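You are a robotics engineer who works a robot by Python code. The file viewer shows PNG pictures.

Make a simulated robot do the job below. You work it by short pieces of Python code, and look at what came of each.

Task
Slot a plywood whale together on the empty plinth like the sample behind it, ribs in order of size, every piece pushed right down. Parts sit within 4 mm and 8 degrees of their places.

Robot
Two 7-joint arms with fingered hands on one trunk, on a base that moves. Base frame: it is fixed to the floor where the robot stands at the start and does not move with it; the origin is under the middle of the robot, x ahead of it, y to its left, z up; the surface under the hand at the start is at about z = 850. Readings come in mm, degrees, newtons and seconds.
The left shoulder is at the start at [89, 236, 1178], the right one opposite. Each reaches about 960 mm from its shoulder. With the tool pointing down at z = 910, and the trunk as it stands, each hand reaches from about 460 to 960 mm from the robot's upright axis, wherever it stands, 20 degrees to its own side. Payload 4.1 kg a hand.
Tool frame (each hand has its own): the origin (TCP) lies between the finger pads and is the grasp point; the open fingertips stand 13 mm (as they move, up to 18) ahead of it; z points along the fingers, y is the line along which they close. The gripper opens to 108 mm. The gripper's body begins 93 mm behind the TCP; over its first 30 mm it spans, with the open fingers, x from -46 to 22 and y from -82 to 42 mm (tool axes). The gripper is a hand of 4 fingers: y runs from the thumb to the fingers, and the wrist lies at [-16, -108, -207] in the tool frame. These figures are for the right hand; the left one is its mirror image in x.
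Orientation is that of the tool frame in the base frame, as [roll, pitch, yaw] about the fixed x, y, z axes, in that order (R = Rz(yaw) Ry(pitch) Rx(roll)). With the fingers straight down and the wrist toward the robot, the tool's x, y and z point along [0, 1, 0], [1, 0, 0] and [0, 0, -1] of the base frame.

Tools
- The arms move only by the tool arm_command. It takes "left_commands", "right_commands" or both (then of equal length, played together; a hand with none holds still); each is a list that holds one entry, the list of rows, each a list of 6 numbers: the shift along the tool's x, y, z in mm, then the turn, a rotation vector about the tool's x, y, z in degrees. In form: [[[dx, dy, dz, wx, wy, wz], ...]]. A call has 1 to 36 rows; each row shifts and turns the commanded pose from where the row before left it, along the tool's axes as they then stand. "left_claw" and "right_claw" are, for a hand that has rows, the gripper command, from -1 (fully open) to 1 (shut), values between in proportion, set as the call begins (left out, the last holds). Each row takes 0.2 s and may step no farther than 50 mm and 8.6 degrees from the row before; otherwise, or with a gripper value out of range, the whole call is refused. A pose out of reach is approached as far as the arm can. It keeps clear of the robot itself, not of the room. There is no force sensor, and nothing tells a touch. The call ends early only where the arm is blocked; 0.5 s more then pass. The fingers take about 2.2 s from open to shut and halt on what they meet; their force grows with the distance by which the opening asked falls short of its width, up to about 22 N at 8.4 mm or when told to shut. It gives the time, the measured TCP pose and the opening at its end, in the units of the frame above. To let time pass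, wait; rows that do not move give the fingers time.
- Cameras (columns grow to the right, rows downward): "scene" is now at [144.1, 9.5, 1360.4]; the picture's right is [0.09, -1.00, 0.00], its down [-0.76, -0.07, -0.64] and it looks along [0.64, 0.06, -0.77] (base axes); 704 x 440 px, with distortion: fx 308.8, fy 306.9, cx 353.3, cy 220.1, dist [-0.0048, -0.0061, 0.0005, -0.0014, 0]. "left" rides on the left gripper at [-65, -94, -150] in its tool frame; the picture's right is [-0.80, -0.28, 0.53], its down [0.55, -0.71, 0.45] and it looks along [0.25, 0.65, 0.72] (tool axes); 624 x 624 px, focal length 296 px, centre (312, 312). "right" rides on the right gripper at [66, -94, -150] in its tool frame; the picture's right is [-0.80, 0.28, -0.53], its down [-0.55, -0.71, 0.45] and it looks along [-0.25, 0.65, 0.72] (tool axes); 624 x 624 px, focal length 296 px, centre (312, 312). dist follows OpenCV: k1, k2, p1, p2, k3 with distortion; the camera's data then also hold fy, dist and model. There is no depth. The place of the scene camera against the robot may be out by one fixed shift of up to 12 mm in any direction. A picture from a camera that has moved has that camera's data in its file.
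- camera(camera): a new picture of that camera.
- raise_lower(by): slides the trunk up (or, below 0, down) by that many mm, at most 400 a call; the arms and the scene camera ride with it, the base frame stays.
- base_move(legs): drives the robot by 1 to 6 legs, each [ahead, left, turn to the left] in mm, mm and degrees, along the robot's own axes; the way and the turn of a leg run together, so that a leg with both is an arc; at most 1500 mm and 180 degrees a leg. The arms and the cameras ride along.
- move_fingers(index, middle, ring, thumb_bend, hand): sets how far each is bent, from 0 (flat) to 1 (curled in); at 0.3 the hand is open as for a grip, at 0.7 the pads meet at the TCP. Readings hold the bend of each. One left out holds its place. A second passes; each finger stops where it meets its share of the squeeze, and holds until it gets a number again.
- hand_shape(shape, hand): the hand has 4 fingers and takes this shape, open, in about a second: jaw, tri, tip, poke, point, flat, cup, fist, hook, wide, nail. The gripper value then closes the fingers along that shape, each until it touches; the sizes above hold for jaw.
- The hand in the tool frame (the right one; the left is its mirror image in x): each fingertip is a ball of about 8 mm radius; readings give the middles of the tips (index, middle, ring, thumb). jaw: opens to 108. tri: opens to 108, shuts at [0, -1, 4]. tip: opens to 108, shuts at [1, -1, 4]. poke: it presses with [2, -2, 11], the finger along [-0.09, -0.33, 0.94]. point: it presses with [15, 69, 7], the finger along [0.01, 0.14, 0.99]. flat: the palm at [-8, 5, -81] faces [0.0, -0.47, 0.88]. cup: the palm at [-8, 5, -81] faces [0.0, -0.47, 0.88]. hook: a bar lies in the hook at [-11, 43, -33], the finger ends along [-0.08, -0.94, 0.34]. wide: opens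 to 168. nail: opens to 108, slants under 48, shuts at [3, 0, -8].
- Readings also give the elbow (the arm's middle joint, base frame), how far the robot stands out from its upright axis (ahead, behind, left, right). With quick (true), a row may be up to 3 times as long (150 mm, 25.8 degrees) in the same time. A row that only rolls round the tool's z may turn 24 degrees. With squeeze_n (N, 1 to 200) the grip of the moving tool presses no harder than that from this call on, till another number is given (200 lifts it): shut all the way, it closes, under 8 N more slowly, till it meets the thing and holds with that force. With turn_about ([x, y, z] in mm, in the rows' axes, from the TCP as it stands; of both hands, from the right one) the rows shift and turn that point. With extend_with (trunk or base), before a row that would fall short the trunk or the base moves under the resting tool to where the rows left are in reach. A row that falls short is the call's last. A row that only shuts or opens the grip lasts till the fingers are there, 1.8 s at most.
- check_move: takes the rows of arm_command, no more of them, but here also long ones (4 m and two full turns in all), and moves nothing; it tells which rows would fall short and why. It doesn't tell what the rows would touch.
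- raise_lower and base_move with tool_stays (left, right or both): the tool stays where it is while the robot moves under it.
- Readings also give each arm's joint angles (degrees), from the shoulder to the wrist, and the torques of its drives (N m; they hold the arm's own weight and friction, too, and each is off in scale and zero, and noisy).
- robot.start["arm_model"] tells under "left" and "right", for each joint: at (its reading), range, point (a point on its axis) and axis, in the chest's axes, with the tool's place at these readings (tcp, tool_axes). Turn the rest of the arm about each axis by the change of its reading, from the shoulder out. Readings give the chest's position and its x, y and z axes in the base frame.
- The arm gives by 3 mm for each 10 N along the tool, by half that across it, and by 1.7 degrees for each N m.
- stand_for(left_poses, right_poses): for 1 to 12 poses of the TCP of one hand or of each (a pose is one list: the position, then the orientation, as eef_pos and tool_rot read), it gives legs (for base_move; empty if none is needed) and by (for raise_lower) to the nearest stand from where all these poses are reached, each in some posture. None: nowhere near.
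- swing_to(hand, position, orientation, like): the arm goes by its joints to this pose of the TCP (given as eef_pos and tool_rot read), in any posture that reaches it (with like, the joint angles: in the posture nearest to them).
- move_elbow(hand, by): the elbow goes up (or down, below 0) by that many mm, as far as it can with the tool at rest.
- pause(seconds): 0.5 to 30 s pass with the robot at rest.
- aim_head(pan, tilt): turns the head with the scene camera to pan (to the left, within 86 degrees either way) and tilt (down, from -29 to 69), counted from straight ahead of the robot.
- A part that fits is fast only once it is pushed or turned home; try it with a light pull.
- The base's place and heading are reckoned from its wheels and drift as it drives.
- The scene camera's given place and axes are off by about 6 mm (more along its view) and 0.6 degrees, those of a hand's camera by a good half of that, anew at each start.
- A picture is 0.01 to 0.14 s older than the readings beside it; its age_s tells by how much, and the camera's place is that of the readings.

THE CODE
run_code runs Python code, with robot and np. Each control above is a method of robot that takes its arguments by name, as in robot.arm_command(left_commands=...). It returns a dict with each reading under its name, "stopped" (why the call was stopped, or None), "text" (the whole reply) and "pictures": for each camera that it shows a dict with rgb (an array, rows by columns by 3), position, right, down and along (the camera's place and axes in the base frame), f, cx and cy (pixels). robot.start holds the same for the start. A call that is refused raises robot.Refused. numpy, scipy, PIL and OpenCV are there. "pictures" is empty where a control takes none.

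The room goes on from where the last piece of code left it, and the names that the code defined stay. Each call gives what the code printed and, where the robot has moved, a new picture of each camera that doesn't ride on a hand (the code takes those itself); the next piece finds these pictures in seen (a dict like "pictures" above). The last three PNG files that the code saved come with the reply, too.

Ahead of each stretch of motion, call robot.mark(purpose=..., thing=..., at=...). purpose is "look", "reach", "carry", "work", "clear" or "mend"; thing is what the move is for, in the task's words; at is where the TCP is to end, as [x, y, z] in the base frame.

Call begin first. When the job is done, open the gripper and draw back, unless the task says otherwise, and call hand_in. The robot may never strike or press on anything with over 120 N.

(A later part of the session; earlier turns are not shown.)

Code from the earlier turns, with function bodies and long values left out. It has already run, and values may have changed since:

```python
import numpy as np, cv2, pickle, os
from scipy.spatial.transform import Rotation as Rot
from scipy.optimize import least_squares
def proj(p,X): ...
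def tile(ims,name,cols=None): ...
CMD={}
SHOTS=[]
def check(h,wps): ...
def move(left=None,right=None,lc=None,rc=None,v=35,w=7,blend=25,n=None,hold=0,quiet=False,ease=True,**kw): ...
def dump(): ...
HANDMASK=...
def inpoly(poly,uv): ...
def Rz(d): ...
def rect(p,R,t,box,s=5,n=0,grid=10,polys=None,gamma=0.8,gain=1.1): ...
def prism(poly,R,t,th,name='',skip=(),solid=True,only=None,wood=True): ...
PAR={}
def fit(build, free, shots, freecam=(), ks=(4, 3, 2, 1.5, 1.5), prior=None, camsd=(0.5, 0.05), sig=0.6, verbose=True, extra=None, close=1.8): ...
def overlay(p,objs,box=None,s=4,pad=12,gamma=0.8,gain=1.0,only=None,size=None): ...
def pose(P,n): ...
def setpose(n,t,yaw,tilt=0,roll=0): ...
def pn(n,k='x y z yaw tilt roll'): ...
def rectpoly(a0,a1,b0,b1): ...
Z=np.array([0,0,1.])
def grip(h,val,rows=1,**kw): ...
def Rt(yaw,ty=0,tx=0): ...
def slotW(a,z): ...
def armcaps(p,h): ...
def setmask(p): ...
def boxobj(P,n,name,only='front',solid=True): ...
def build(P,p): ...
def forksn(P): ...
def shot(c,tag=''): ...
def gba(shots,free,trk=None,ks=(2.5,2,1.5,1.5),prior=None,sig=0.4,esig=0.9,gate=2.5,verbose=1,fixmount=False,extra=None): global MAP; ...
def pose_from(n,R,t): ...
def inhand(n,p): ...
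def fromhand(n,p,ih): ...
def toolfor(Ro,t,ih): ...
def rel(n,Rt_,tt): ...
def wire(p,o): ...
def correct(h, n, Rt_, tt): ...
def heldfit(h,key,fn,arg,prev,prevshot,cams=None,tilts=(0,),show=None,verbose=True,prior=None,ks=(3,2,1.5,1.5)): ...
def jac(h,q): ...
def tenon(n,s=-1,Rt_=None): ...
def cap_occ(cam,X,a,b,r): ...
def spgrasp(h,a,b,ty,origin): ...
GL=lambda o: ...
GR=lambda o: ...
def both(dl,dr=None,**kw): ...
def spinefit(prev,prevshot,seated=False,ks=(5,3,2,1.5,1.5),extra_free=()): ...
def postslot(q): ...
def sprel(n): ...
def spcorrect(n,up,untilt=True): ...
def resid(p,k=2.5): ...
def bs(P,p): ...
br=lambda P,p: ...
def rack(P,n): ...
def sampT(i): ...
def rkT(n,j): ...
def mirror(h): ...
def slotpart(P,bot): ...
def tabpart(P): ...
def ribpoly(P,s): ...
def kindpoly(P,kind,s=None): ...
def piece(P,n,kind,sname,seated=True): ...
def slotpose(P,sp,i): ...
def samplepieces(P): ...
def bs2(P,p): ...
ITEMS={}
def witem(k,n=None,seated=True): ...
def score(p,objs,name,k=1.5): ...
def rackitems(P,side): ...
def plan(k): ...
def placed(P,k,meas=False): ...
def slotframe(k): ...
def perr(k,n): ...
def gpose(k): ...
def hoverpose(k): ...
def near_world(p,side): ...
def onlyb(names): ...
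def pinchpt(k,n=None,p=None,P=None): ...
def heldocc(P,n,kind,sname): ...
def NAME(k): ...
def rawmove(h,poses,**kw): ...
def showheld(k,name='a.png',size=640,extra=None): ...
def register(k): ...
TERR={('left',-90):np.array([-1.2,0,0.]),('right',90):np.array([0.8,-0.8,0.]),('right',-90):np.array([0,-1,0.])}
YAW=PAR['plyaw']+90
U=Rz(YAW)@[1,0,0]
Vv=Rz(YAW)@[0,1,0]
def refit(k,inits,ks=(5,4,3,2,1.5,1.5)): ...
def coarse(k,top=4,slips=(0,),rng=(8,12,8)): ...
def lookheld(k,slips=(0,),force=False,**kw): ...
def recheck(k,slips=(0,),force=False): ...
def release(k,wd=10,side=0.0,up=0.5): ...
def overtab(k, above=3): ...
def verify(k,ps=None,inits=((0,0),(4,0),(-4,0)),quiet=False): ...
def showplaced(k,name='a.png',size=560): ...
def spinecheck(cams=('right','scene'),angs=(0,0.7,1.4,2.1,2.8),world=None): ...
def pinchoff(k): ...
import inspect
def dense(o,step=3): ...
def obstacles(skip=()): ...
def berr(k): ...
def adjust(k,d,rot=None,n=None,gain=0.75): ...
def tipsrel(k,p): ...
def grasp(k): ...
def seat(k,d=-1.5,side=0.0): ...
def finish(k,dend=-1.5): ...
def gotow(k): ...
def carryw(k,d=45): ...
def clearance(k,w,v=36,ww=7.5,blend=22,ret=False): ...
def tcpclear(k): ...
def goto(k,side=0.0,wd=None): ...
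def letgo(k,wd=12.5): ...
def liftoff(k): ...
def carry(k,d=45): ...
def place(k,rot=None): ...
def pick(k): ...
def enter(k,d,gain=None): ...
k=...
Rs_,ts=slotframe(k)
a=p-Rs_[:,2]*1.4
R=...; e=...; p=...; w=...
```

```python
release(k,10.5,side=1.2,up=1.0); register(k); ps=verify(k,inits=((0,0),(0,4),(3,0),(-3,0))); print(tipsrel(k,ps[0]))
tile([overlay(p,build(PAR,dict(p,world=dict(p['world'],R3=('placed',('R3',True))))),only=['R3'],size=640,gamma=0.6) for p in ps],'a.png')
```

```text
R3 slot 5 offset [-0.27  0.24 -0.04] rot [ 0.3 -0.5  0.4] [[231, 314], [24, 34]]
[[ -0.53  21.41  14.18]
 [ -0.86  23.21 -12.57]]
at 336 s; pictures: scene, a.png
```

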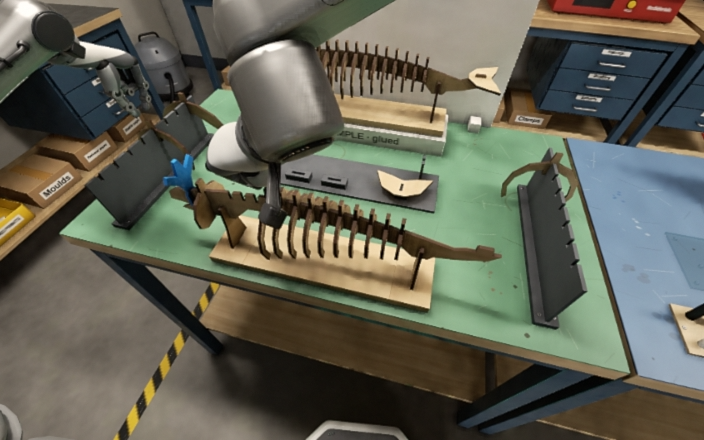

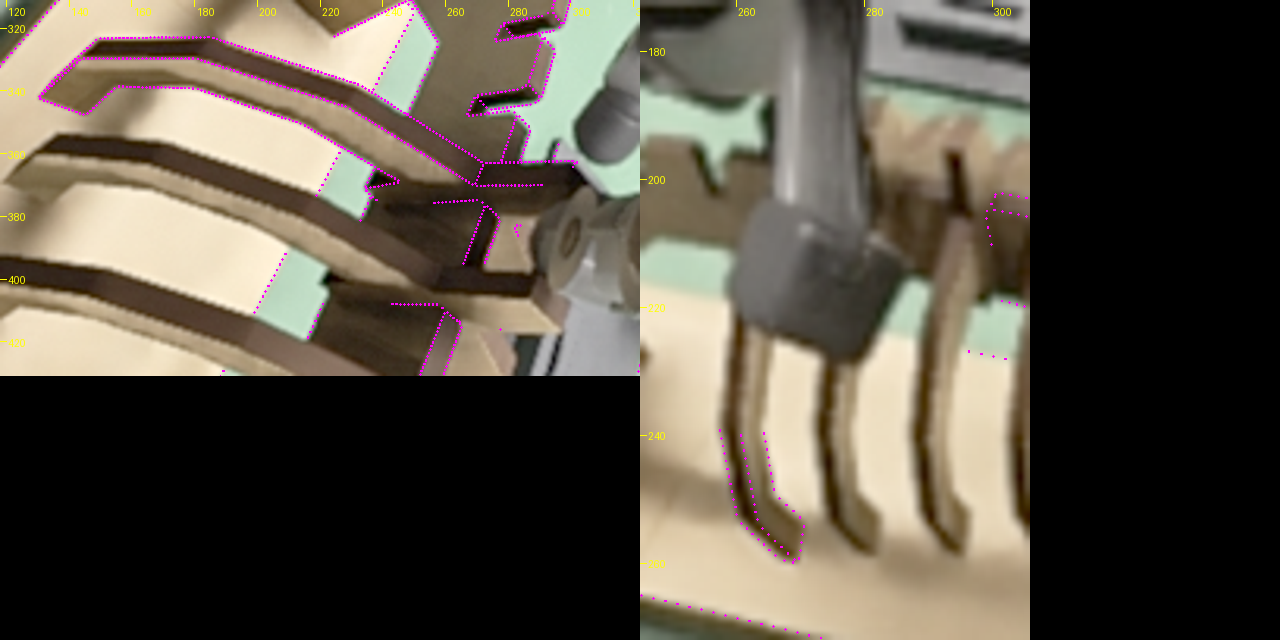

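```python
for kk in ('L1','L6','R2','R5','R0'):
    verify(kk,ps=ps,inits=((0,0),))
```

```text
L1 slot 6 offset [0.05 0.45 0.46] rot [ 1.3 -0.4 -0.1] [[273, 357], [26, 31]]
L6 slot 7 offset [-0.36  0.4   0.2 ] rot [-0.1 -0.3 -0.1] [[307, 379], [66, 77]]
R2 slot 8 offset [-0.36  0.63  0.18] rot [-0.1 -0.1 -0.1] [[306, 384], [80, 96]]
R5 slot 1 offset [0.52 0.92 0.51] rot [ 0.5  3.4 -0.3] [[123, 187], [66, 89]]
R0 slot 0 offset [-0.07 -0.01  0.02] rot [-0.6 -0.8 -0.1] [[116, 194], [64, 102]]
at 336 s; pictures: none, as the robot has not moved
```

```python
print(tcpclear('R6'),check('right',gotow('R6'))[:22])
goto('R6')
k='L4'; ITEMS[k].update(bow=40,arc=10,high=6); print(pick(k))
for bow,arc,high in((0,50,10),(30,30,10),(50,10,6),(70,5,6)):
    ITEMS[k].update(bow=bow,arc=arc,high=high); print(bow,arc,clearance(k,carryw(k)),check('left',carryw(k))[:22])
```

```text
R3:18 L1:57 L6:58 R2:62 L3:72 R4:80 L0:95 L5:106 R1:118 L2:130 sq:182 R6:26 every row is in reach

hover L4 terr [-1.38  1.21  2.08] moved [-0.23  0.13 -0.01] (333, 0.18)
gripped: pinch in piece [-0.67 14.85 -0.77] tilt/roll 0.8 -0.1 [-1.0, 9.0, 4.9] [-1.2, -11.1, 3.1] (321, 0.18)
lifted, off [ 0.9 -0.3  0. ] width 4.1 [-1.0, 9.0, 4.9] [-1.2, -10.3, 2.5]
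L4 t=346 err [ 163.52   99.72 -344.51] rot [ 2.1 89.6 -1.6] | pinch [-0.6 14.3 -0.6] turned [1.3 0.2 0.2] [[250, 365], [147, 214]] terr [-1.4  0.8  1.9] sqtilt 0.2
kl:55 R0:29 R5:42 sq:49 R3:19 sq:13 every row is in reach

True
0 50 kl:63 R0:40 sq:71 R3:19 sq:13 every row is in reach

30 30 kl:59 R0:35 R5:57 sq:60 R3:19 sq:13 every row is in reach

50 10 kl:55 R0:34 R5:45 sq:49 R3:19 sq:13 every row is in reach

70 5 kl:54 R0:43 R5:49 sq:46 R3:19 sq:13 every row is in reach
at 346 s; pictures: scene, a.png
```

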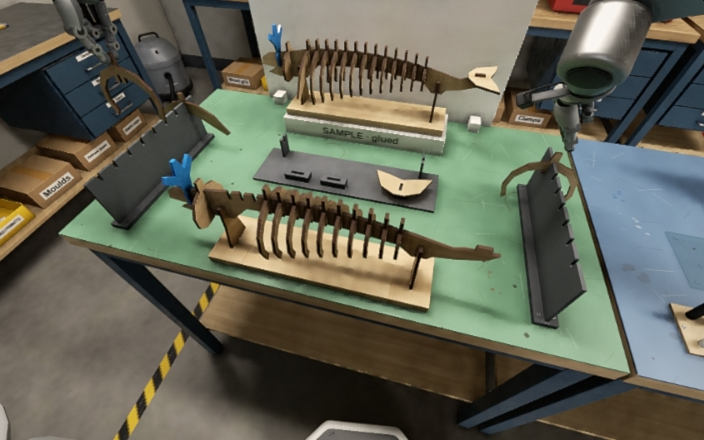

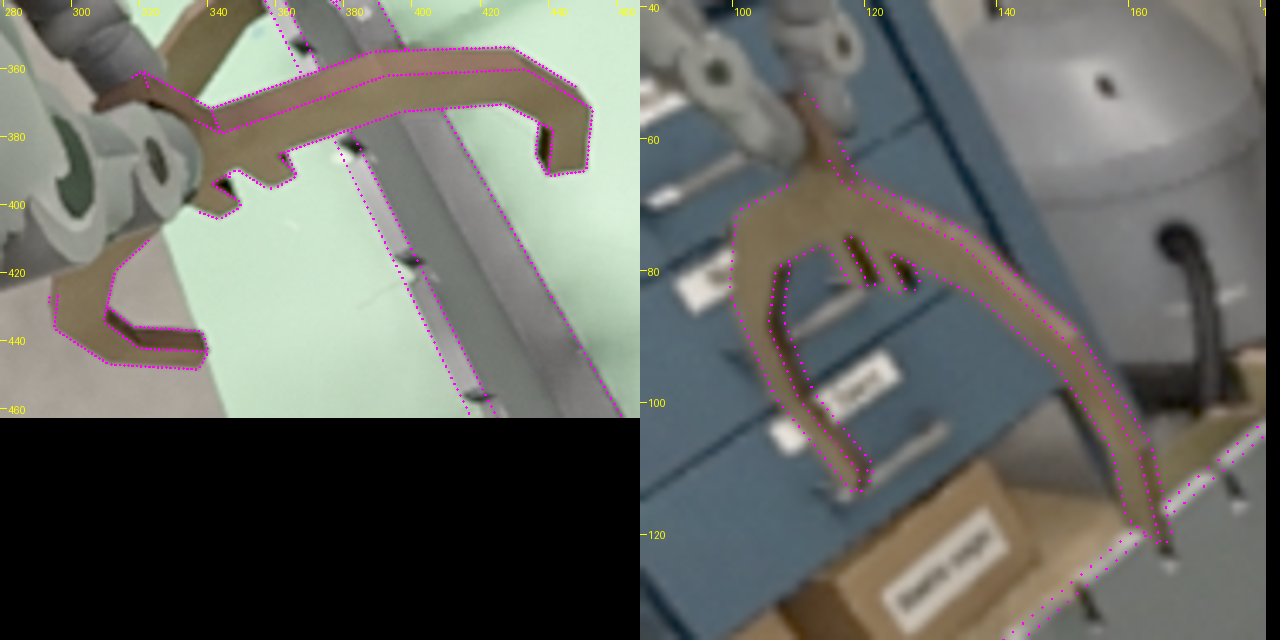

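```python
ITEMS[k].update(bow=30,arc=30,high=10); TERR['left',-90]=np.array([-1.6,-0.4,1.0])
carry(k,44); e,w=lookheld(k); showheld(k)
```

```text
L4 t=349 err [-0.82 44.29  0.83] rot [ 0.4  0.2 -0.2] | pinch [-0.5 14.7 -0.8] turned [ 0.5 -0.  -0.2] [[289, 374], [126, 170]] terr [-2.1 -1.1  1.7] sqtilt 0.2
at 349 s; pictures: scene, a.png
```

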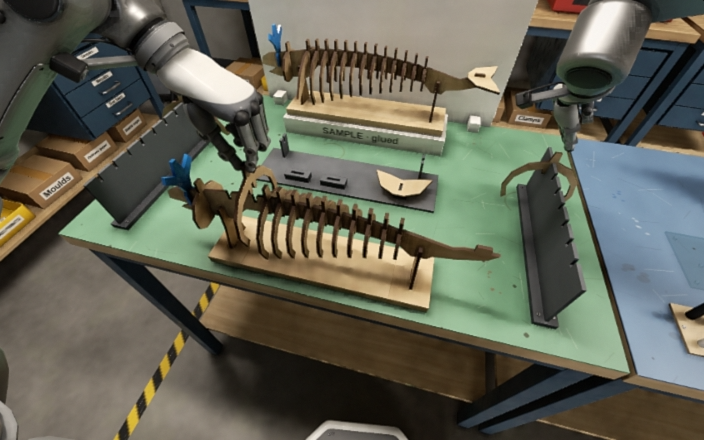

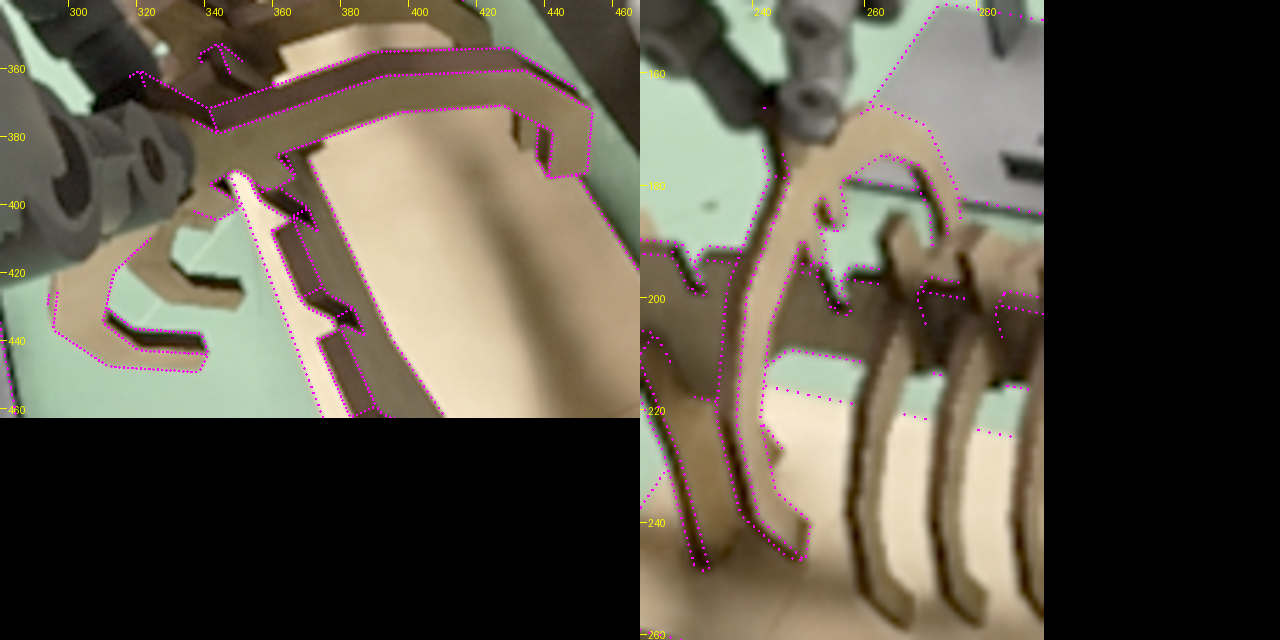

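```python
finish(k,-1.0)
```

```text
L4 t=351 err [-0.32 20.84  0.52] rot [0.7 0.2 0. ] | pinch [-0.5 14.5 -0.8] turned [ 0.3 -0.1  0.2] [[264, 372], [101, 136]] terr [-2.2 -1.7  2.4] sqtilt 0.2
L4 t=353 err [ 0.09 -0.06  0.05] rot [-1.6 -0.2  0.7] | pinch [-0.3 12.5 -0.7] turned [-2.2 -0.4  0.7] [[250, 330], [88, 115]] terr [-2.  -0.6  1.4] sqtilt 0.2
[[ -1.82  12.76   8.48]
 [ -0.69  13.55 -10.08]]
at 353 s; pictures: scene, a.png
```

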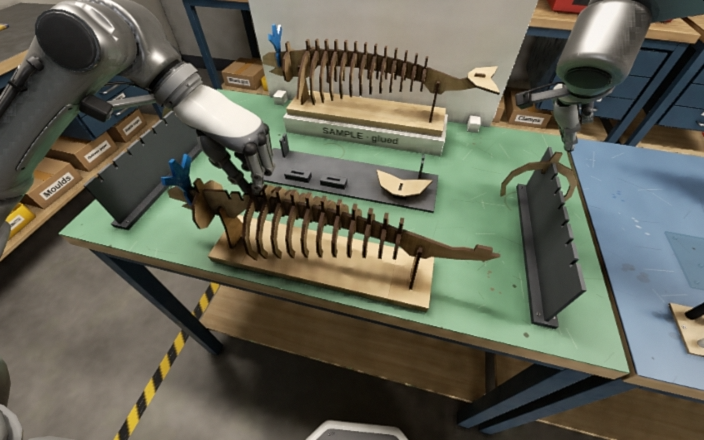

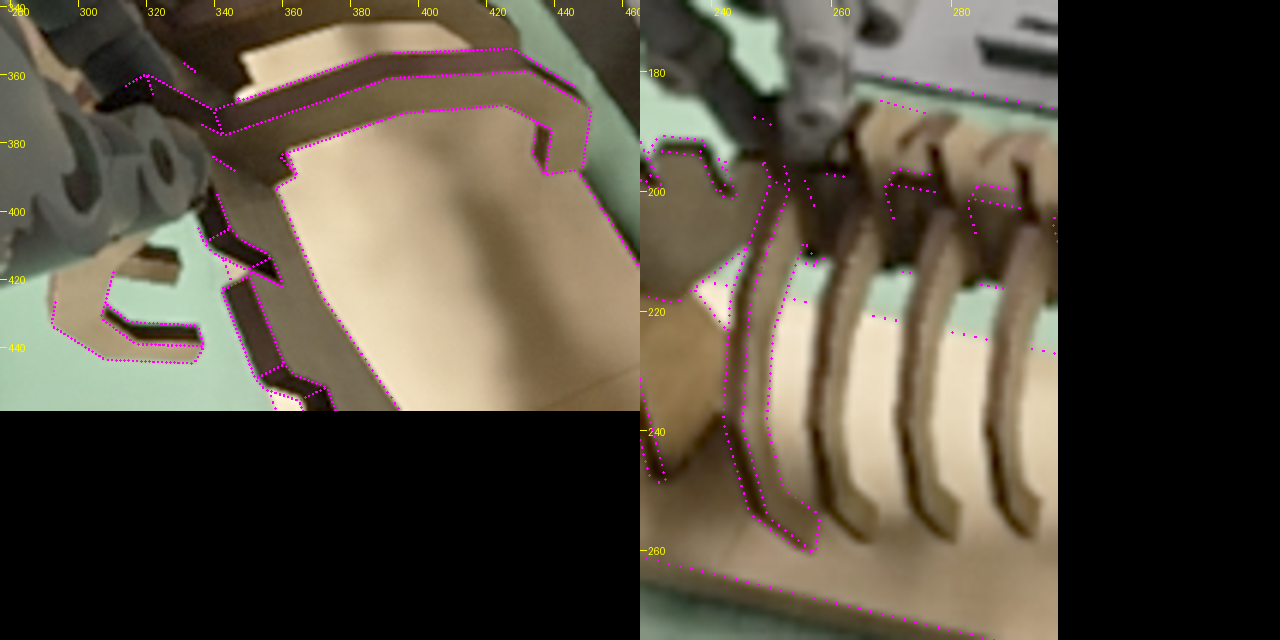

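```python
_rel=release
def release(k,wd=10,side=0.0,up=2.0): return _rel(k,wd,side,up)
ok,s=letgo(k,11.5); print(ok,s,tcpclear('L7'),check('left',gotow('L7'))[:22])
if ok:
    goto('L7',side=s)
    k='R6'; ITEMS[k].update(lift=28,high=20); print(pick(k))
```

```text
L4 slot 4 offset [-0.07  0.43  0.45] rot [-1.7 -0.   0.2] [[249, 337], [88, 124]]
side -0.4 [[-1.8, 13.5, 10.6], [1.1, 14.2, -15.8]] 8.4
True 1.5 L4:6 R0:76 kl:150 L7:25 every row is in reach

hover R6 terr [-0.18 -3.44  0.97] moved [ 0.03 -0.03 -0.1 ] (413, 0.22)
gripped: pinch in piece [ 0.35 15.85  0.28] tilt/roll -0.5 0.3 [0.9, 8.9, 5.6] [1.1, -11.2, 3.3] (351, 0.45)
lifted, off [-0.2 -0.4  0. ] width 1.9 [0.9, 8.9, 5.6] [0.8, -9.2, 3.8]
R6 t=363 err [-265.08  105.36 -530.75] rot [  1.6 -90.4   1.4] | pinch [ 0.3 16.   1.1] turned [ 2.1 -0.4 -0.5] [[395, 497], [98, 286]] terr [-0.  -3.5  3.1] sqtilt 0.3
kr:71 L2:115 R1:96 L5:78 L0:62 R4:46 L3:34 R2:28 L6:28 L1:30 R3:39 L4:14 every row is in reach

True
at 363 s; pictures: scene, a.png
```

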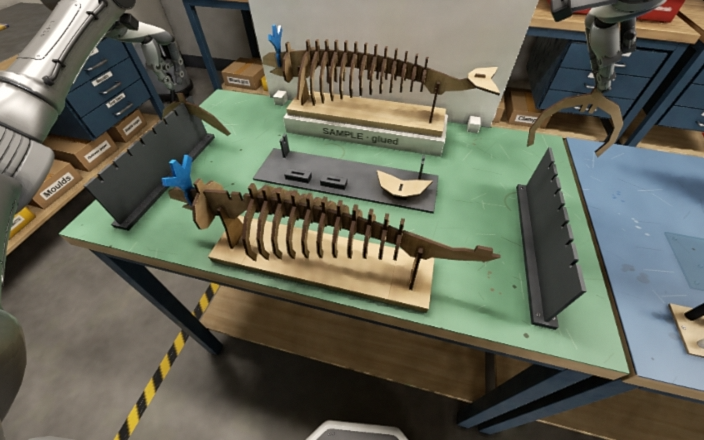

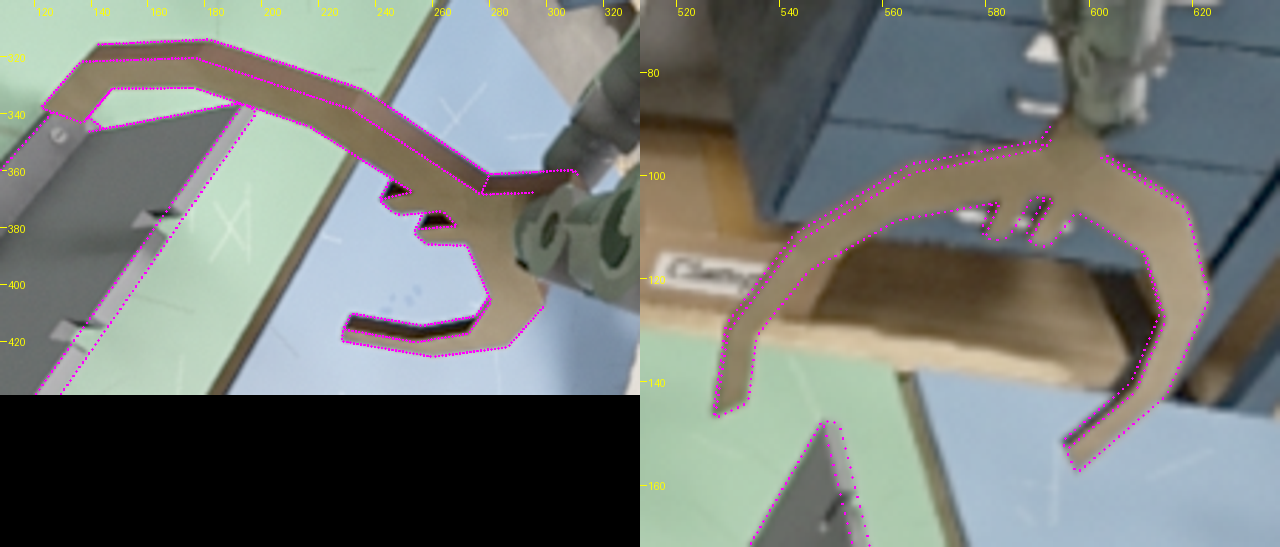

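```python
TERR['right',90]=np.array([-0.6,-1.6,-0.8]); w=carryw(k,46)
robot.mark(purpose='carry',thing=NAME(k),at=[float(x) for x in w[-1][0]-Z*46])
move(right=w,v=32,w=7,blend=24,quiet=True); e,w=lookheld(k); showheld(k)
```

```text
R6 t=369 err [-4.1  44.66  0.58] rot [ 1.4 -0.1 -0. ] | pinch [ 0.5 16.1  0.8] turned [ 1.1 -0.2 -0. ] [[345, 480], [105, 142]] terr [ 2.8 -0.1 -2. ] sqtilt 0.4
at 369 s; pictures: scene, a.png
```

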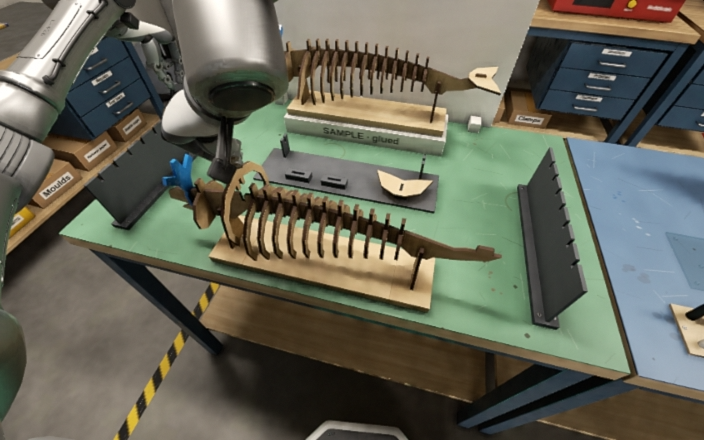

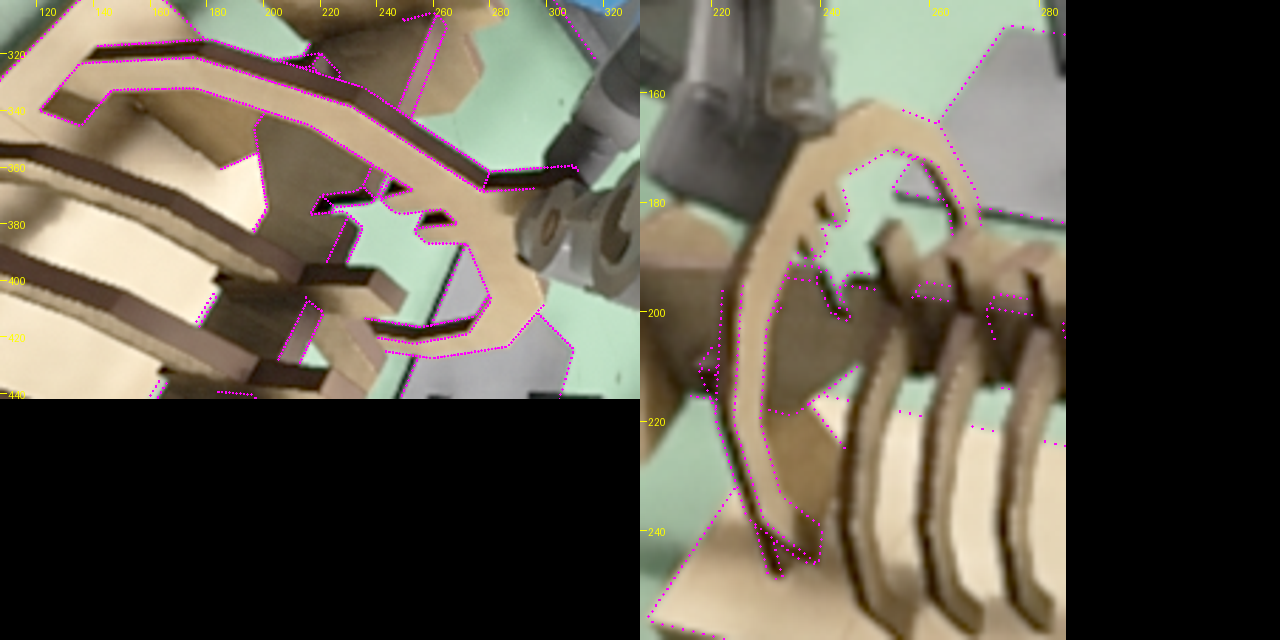

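```python
adjust(k,37,rot=False); e,w=lookheld(k); e,w=berr(k)
if ITEMS[k]['q']>0.55 and abs(e[0])<2.2 and abs(e[2])<2.5 and e[1]>33.5 and abs(w[0])<2.2 and abs(w[1])<3:
    enter(k,20); e,w=lookheld(k)
showheld(k); print(tipsrel(k,ITEMS[k]['p']))
```

```text
R6 t=369 err [ 0.57 36.81  1.38] rot [ 1.8 -0.1  0.6] | pinch [ 1.2 16.7  0.2] turned [0.3 0.1 0.7] [[320, 443], [97, 135]] terr [ 2.1  1.  -1.6] sqtilt 0.3
R6 t=370 err [ 0.58 20.83 -0.1 ] rot [ 0.1 -0.   0.6] | pinch [ 1.3 16.7  0.2] turned [-1.7  0.1 -0.1] [[281, 385], [60, 85]] terr [ 1.  -0.7 -0.9] sqtilt 0.4
[[ 0.49 36.37  9.06]
 [ 1.02 37.7  -9.08]]
at 371 s; pictures: scene, a.png
```

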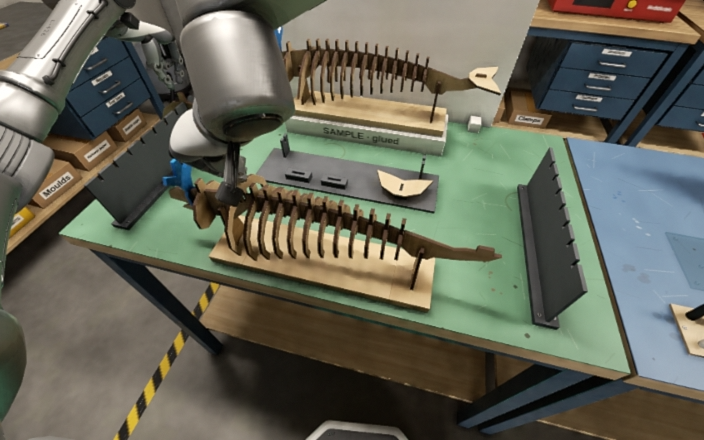

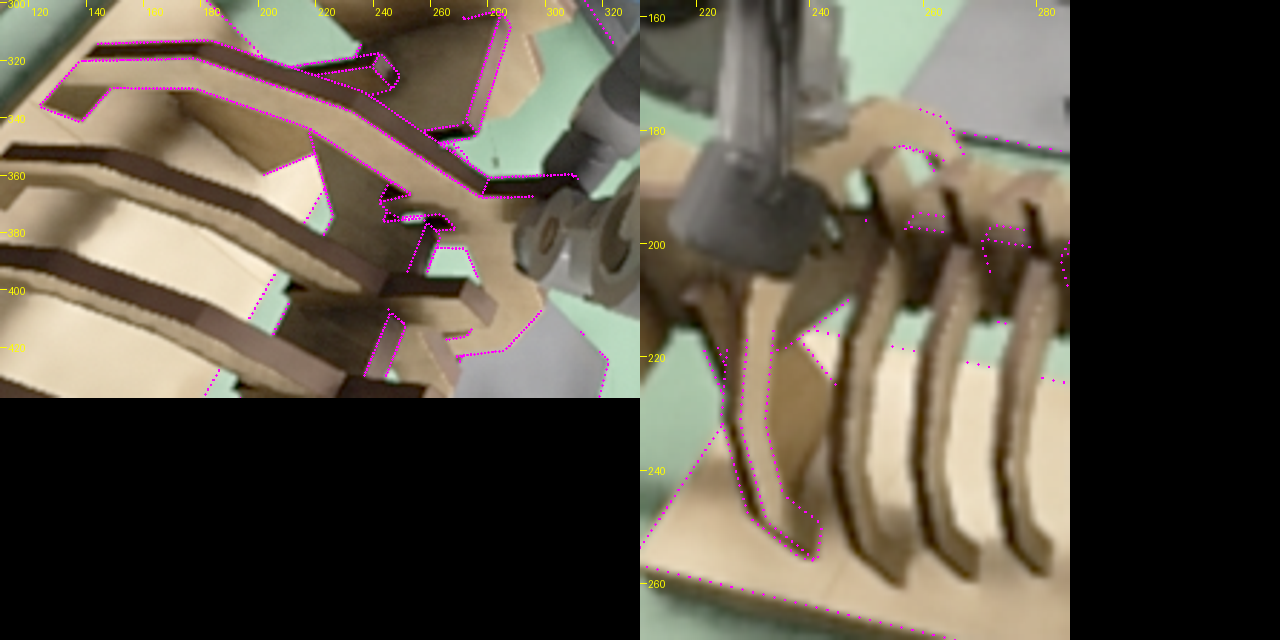

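```python
it=ITEMS[k]; p,R=CMD['right']; end=p-Z*(e[1]-6.3)
robot.mark(purpose='work',thing=NAME(k),at=[float(x) for x in end])
rawmove('right',[(p+(end-p)*f,R) for f in(0.18,0.42,0.72,1.0)])
e,w=lookheld(k,seated=True,slips=(0,2,4)); print(tipsrel(k,it['p'])); showheld(k,'b.png')
if e[1]<8 and abs(e[2])<1 and it['q']>0.55:
    release(k,10.5,side=1.2,up=1.0); register(k); ps=verify(k,inits=((0,0),(0,4),(0,7),(3,0),(-3,0))); print(tipsrel(k,ps[0]))
    for kk in ('L4','R3','L1','R5','R0'): verify(kk,ps=ps,inits=((0,0),))
    tile([overlay(p,build(PAR,dict(p,world=dict(p['world'],R6=('placed',('R6',True))))),only=['R6'],size=640,gamma=0.6) for p in ps],'a.png')
```

```text
R6 t=372 err [-0.92  5.64  0.2 ] rot [ 1.1 -0.5 -0.6] | pinch [ 1.7 17.3 -0. ] turned [ 1.  -0.5 -1.2] [[253, 344], [35, 64]] terr [ 1.3 -0.2 -1.1] sqtilt 0.4
[[ 0.42 21.73  9.76]
 [ 0.93 23.06 -8.37]]
R6 slot 3 offset [-0.49  0.08 -0.24] rot [ 0.2 -0.2  0.7] [[242, 330], [41, 68]]
[[  1.5   24.05  13.25]
 [  2.12  26.07 -12.7 ]]
L4 slot 4 offset [ 0.26 -0.11  0.34] rot [ 1.1 -0.  -0.4] [[307, 395], [80, 105]]
R3 slot 5 offset [-0.11  0.22 -0.23] rot [-0.1 -0.1  0.1] [[346, 429], [99, 129]]
L1 slot 6 offset [-0.1   0.39  0.22] rot [ 0.1 -0.1  0. ] [[335, 414], [95, 115]]
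R5 slot 1 offset [0.23 0.4  0.26] rot [ 0.1  2.2 -0.4] [[132, 201], [36, 40]]
R0 slot 0 offset [-0.01 -0.63  0.07] rot [-0.  -0.3  0.6] [[90, 170], [30, 65]]
at 373 s; pictures: scene, b.png, a.png
```

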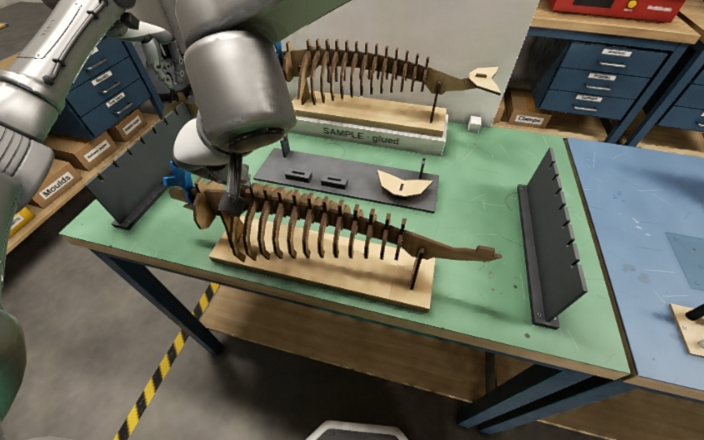

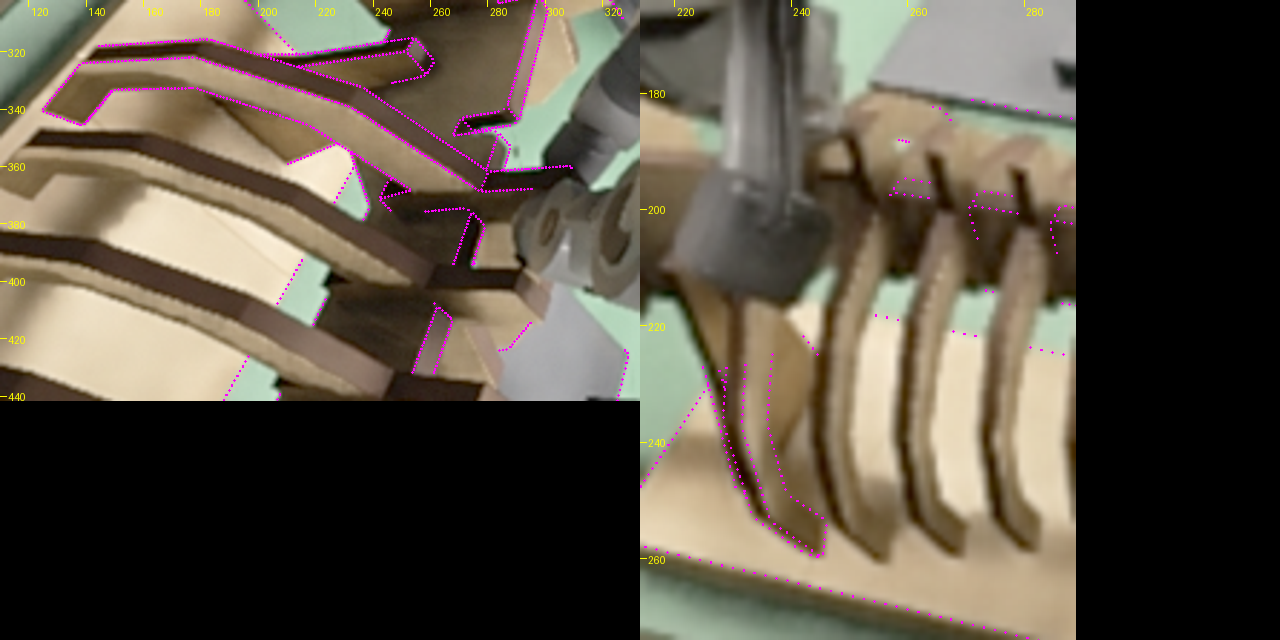

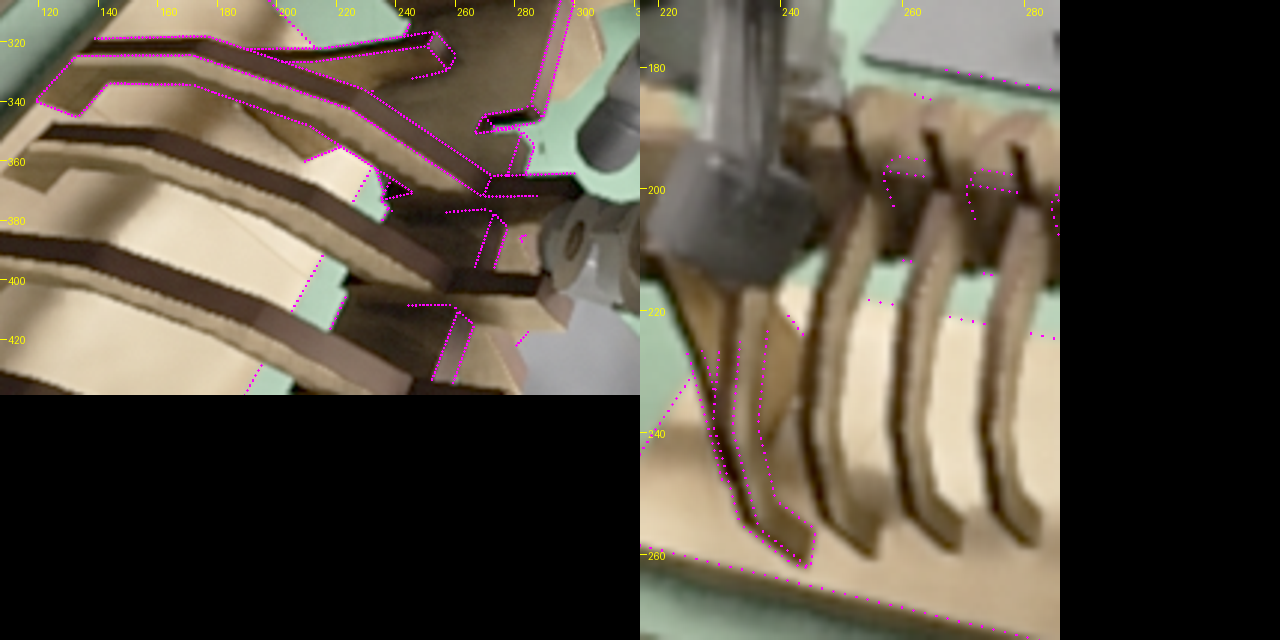

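```python
dump()
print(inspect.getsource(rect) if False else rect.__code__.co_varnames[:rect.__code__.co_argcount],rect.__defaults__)
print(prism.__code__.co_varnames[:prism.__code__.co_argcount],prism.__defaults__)
F=np.array([660,-50,886.]); C=[]
for p in SHOTS:
    d=F-p['position']; zc=d@p['R'][:,2]
    if zc<50: continue
    uv=proj(p,F)[0]; H,W=p['rgb'].shape[:2]
    if 40<uv[0]<W-40 and 30<uv[1]<H-30 and (p['cam']=='scene' or not inpoly(HANDMASK[p['cam']],uv[None])[0]):
        C.append((round(p['f']/zc,2),p['id'],p['cam'],p['tag'],np.round(d/np.linalg.norm(d),2).tolist()))
for c_ in sorted(C,reverse=True)[:40]: print(c_)
```

```text
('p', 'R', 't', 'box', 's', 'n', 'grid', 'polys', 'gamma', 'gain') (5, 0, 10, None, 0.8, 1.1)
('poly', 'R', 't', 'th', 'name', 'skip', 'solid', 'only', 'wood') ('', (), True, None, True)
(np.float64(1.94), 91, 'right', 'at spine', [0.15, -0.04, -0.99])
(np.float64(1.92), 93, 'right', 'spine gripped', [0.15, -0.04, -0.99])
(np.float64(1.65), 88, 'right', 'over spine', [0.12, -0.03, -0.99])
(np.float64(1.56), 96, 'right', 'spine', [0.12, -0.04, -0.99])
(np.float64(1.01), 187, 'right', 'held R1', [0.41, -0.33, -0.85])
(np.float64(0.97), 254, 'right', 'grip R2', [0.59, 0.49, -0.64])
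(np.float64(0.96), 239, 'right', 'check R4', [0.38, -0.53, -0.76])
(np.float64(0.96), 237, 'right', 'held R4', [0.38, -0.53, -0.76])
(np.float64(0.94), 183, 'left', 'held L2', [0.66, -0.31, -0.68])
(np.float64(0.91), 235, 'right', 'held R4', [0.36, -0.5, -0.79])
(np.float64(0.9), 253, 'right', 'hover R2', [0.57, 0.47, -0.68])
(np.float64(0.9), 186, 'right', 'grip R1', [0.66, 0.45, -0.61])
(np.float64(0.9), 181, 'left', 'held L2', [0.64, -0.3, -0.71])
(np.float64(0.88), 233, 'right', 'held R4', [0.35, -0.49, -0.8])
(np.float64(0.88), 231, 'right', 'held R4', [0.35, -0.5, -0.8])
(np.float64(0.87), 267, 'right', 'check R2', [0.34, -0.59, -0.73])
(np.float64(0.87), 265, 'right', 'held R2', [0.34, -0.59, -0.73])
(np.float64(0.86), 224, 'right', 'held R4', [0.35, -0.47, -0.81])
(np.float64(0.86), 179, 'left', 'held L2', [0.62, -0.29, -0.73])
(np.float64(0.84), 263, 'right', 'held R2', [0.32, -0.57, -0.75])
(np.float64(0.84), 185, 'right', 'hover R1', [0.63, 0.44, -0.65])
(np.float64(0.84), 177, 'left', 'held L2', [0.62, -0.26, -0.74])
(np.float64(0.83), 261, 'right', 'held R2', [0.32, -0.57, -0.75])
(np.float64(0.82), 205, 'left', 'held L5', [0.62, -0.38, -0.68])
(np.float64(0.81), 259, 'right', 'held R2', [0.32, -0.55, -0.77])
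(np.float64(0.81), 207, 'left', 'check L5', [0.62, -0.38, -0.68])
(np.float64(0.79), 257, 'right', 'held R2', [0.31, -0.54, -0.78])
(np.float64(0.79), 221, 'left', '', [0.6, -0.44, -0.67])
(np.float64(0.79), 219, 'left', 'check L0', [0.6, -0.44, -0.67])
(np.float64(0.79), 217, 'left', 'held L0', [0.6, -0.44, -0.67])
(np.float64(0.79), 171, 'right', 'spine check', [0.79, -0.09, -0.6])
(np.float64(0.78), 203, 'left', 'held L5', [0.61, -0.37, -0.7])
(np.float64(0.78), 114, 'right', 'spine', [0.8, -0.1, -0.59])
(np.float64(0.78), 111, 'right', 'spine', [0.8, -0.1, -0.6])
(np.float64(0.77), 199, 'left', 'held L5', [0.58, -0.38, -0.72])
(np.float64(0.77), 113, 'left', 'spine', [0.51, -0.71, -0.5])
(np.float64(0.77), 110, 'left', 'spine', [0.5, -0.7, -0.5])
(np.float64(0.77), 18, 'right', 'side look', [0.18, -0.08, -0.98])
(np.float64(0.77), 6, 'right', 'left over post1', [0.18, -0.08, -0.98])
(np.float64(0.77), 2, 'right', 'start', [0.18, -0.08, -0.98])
at 373 s; pictures: none, as the robot has not moved
```

```python
RF=np.stack([U,Vv,Z],1); tF=np.array([650,-47,886.])
ims=[rect(SHOTS[i],RF,tF,(-45,-90,65,90),4,0,10,None,0.9,1.0) for i in(91,88,96,187,253,171)]
print(type(ims[0]),ims[0].size); tile(ims,'a.png',cols=3)
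```

```text
<class 'PIL.Image.Image'> (440, 720)
at 373 s; pictures: a.png
```

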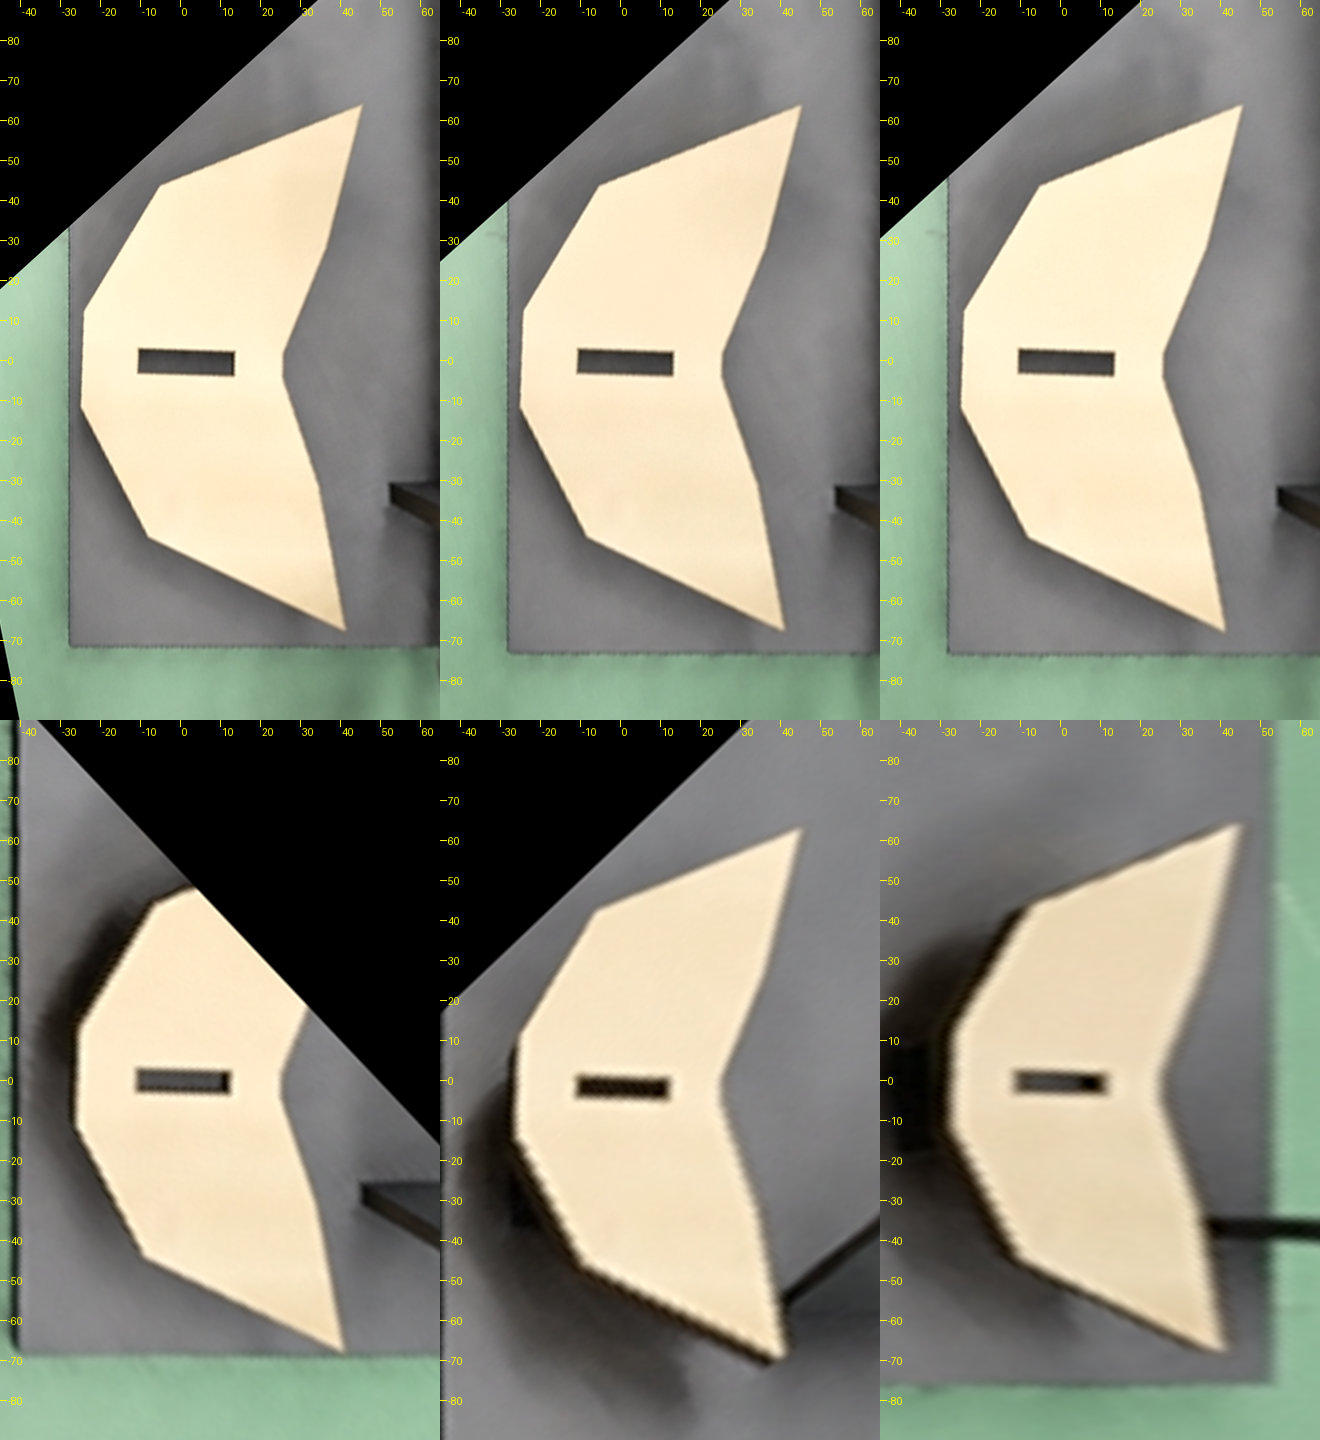

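```python
src='''
def fpose(P,n): return Rz(P[n+'yaw'])@Rot.from_rotvec([P[n+'tilt'],P[n+'roll'],0],degrees=True).as_matrix(),np.array([P[n+'x'],P[n+'y'],P[n+'z']])
def fpose_from(n,R,t):
    r=least_squares(lambda x:Rot.from_matrix((Rz(x[0])@Rot.from_rotvec([x[1],x[2],0],degrees=True).as_matrix()).T@R).as_rotvec(degrees=True),[np.degrees(np.arctan2(R[1,0],R[0,0])),0,0]).x
    setpose(n,t,*map(float,r))
def flukepoly(P):
    h=[(P['fk%da'%i],P['fk%db'%i]) for i in range(5)]
    return h+[(a,-b) for a,b in h[::-1]]
def fluke(P,n,meas=True):
    R,t=fpose(P,n)
    return [prism(flukepoly(P),R,t,P['th'],n,only=None if meas else 'none'),prism(rectpoly(-P['fk_l'],P['fk_l'],-P['fk_w'],P['fk_w']),R,t+R[:,2]*(P['th']/2+0.05),0.02,n,solid=False,only='front' if meas else 'none')]
'''
open('/workdir/runs/start0/lib21.py','w').write(src); exec(compile(src,'/workdir/runs/start0/lib21.py','exec'))
for i,(a,b) in enumerate([(-26,12),(-8,44),(42,66),(34,30),(24.2,3)]): PAR['fk%da'%i]=float(a); PAR['fk%db'%i]=float(b)
PAR['fk_l']=12.15; PAR['fk_w']=3.15; setpose('fl',tF+U*1.2-Vv*0.4-Z*2.9,YAW-1.9)
FS=[SHOTS[i] for i in(91,93,88,96,187,253,171,254,239,237,183)]
fb=lambda P,p:fluke(P,'fl')
fit(fb,pn('fl')+['fk%d%s'%(i,c_) for i in range(5) for c_ in 'ab']+['fk_l','fk_w'],FS,ks=(3,2,1.5,1.5))
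print([(i,round(PAR['sv%da'%i],1),round(PAR['sv%db'%i],1)) for i in range(3,17)])
# tail tab views
Rs,ts=pose(PAR,'sq'); X=ts+Rs[:,0]*436+Rs[:,1]*72; C=[]
for p in SHOTS[100:]:
    d=X-p['position']; zc=d@p['R'][:,2]
    if zc<50: continue
    uv=proj(p,X)[0]; H,W=p['rgb'].shape[:2]
    if 20<uv[0]<W-20 and 20<uv[1]<H-20 and (p['cam']=='scene' or not inpoly(HANDMASK[p['cam']],uv[None])[0]):
        C.append((round(p['f']/zc*abs(d@Rs[:,2])/np.linalg.norm(d),2),p['id'],p['cam'],p['tag'],np.round(d@Rs/np.linalg.norm(d),2).tolist()))
for c_ in sorted(C,reverse=True)[:16]: print(c_)
tile([overlay(p,fb(PAR,p),size=500) for p in FS[0:7:2]],'a.png')
```

```text
flx=651.65(0.05) fly=-47.94(0.02) flz=881.45(0.03) flyaw=-11.50(0.02) fltilt=-0.09(0.05) flroll=-1.17(0.08) fk0a=-26.22(0.05) fk0b=12.12(0.07) fk1a=-8.12(0.07) fk1b=44.38(0.05) fk2a=42.08(0.08) fk2b=66.25(0.06) fk3a=34.12(0.15) fk3b=30.01(0.48) fk4a=24.23(0.09) fk4b=3.12(0.26) fk_l=12.10(0.05) fk_w=3.05(0.02)
  n,med {91: (402, 0.08), 93: (413, 0.48), 88: (355, 0.27), 96: (349, 0.07), 187: (214, 0.22), 253: (304, 0.18), 171: (170, 0.19), 254: (312, 0.2), 239: (265, 0.18), 237: (263, 0.17), 183: (349, 0.14)}
[(3, np.float64(343.3), np.float64(76.9)), (4, np.float64(397.7), np.float64(62.5)), (5, np.float64(412.4), np.float64(67.6)), (6, np.float64(427.9), np.float64(69.1)), (7, np.float64(427.2), np.float64(80.4)), (8, np.float64(450.9), np.float64(81.3)), (9, np.float64(451.2), np.float64(69.0)), (10, np.float64(464.9), np.float64(69.2)), (11, np.float64(450.0), np.float64(53.4)), (12, np.float64(403.1), np.float64(39.0)), (13, np.float64(371.2), np.float64(34.1)), (14, np.float64(363.1), np.float64(23.7)), (15, 360, 23), (16, np.float64(337.3), np.float64(23.4))]
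(np.float64(1.28), 140, 'right', 'grip R0', [-0.13, -0.88, -0.46])
(np.float64(0.4), 336, 'scene', 'check R6', [0.24, -0.77, -0.59])
(np.float64(0.4), 334, 'scene', 'held R6', [0.24, -0.77, -0.59])
(np.float64(0.4), 332, 'scene', 'held R6', [0.24, -0.77, -0.59])
(np.float64(0.4), 330, 'scene', 'held R6', [0.24, -0.77, -0.59])
(np.float64(0.4), 328, 'scene', 'held R6', [0.24, -0.77, -0.59])
(np.float64(0.4), 326, 'scene', 'held R6', [0.23, -0.77, -0.59])
(np.float64(0.4), 322, 'scene', 'check L4', [0.24, -0.77, -0.59])
(np.float64(0.4), 320, 'scene', 'held L4', [0.23, -0.77, -0.59])
(np.float64(0.4), 318, 'scene', 'held L4', [0.23, -0.77, -0.59])
(np.float64(0.4), 316, 'scene', 'held L4', [0.23, -0.77, -0.59])
(np.float64(0.4), 314, 'scene', 'held L4', [0.24, -0.77, -0.59])
(np.float64(0.4), 310, 'scene', 'check R3', [0.24, -0.77, -0.59])
(np.float64(0.4), 308, 'scene', 'held R3', [0.24, -0.77, -0.59])
(np.float64(0.4), 306, 'scene', 'held R3', [0.24, -0.77, -0.59])
(np.float64(0.4), 304, 'scene', 'held R3', [0.24, -0.77, -0.59])
at 373 s; pictures: a.png
```

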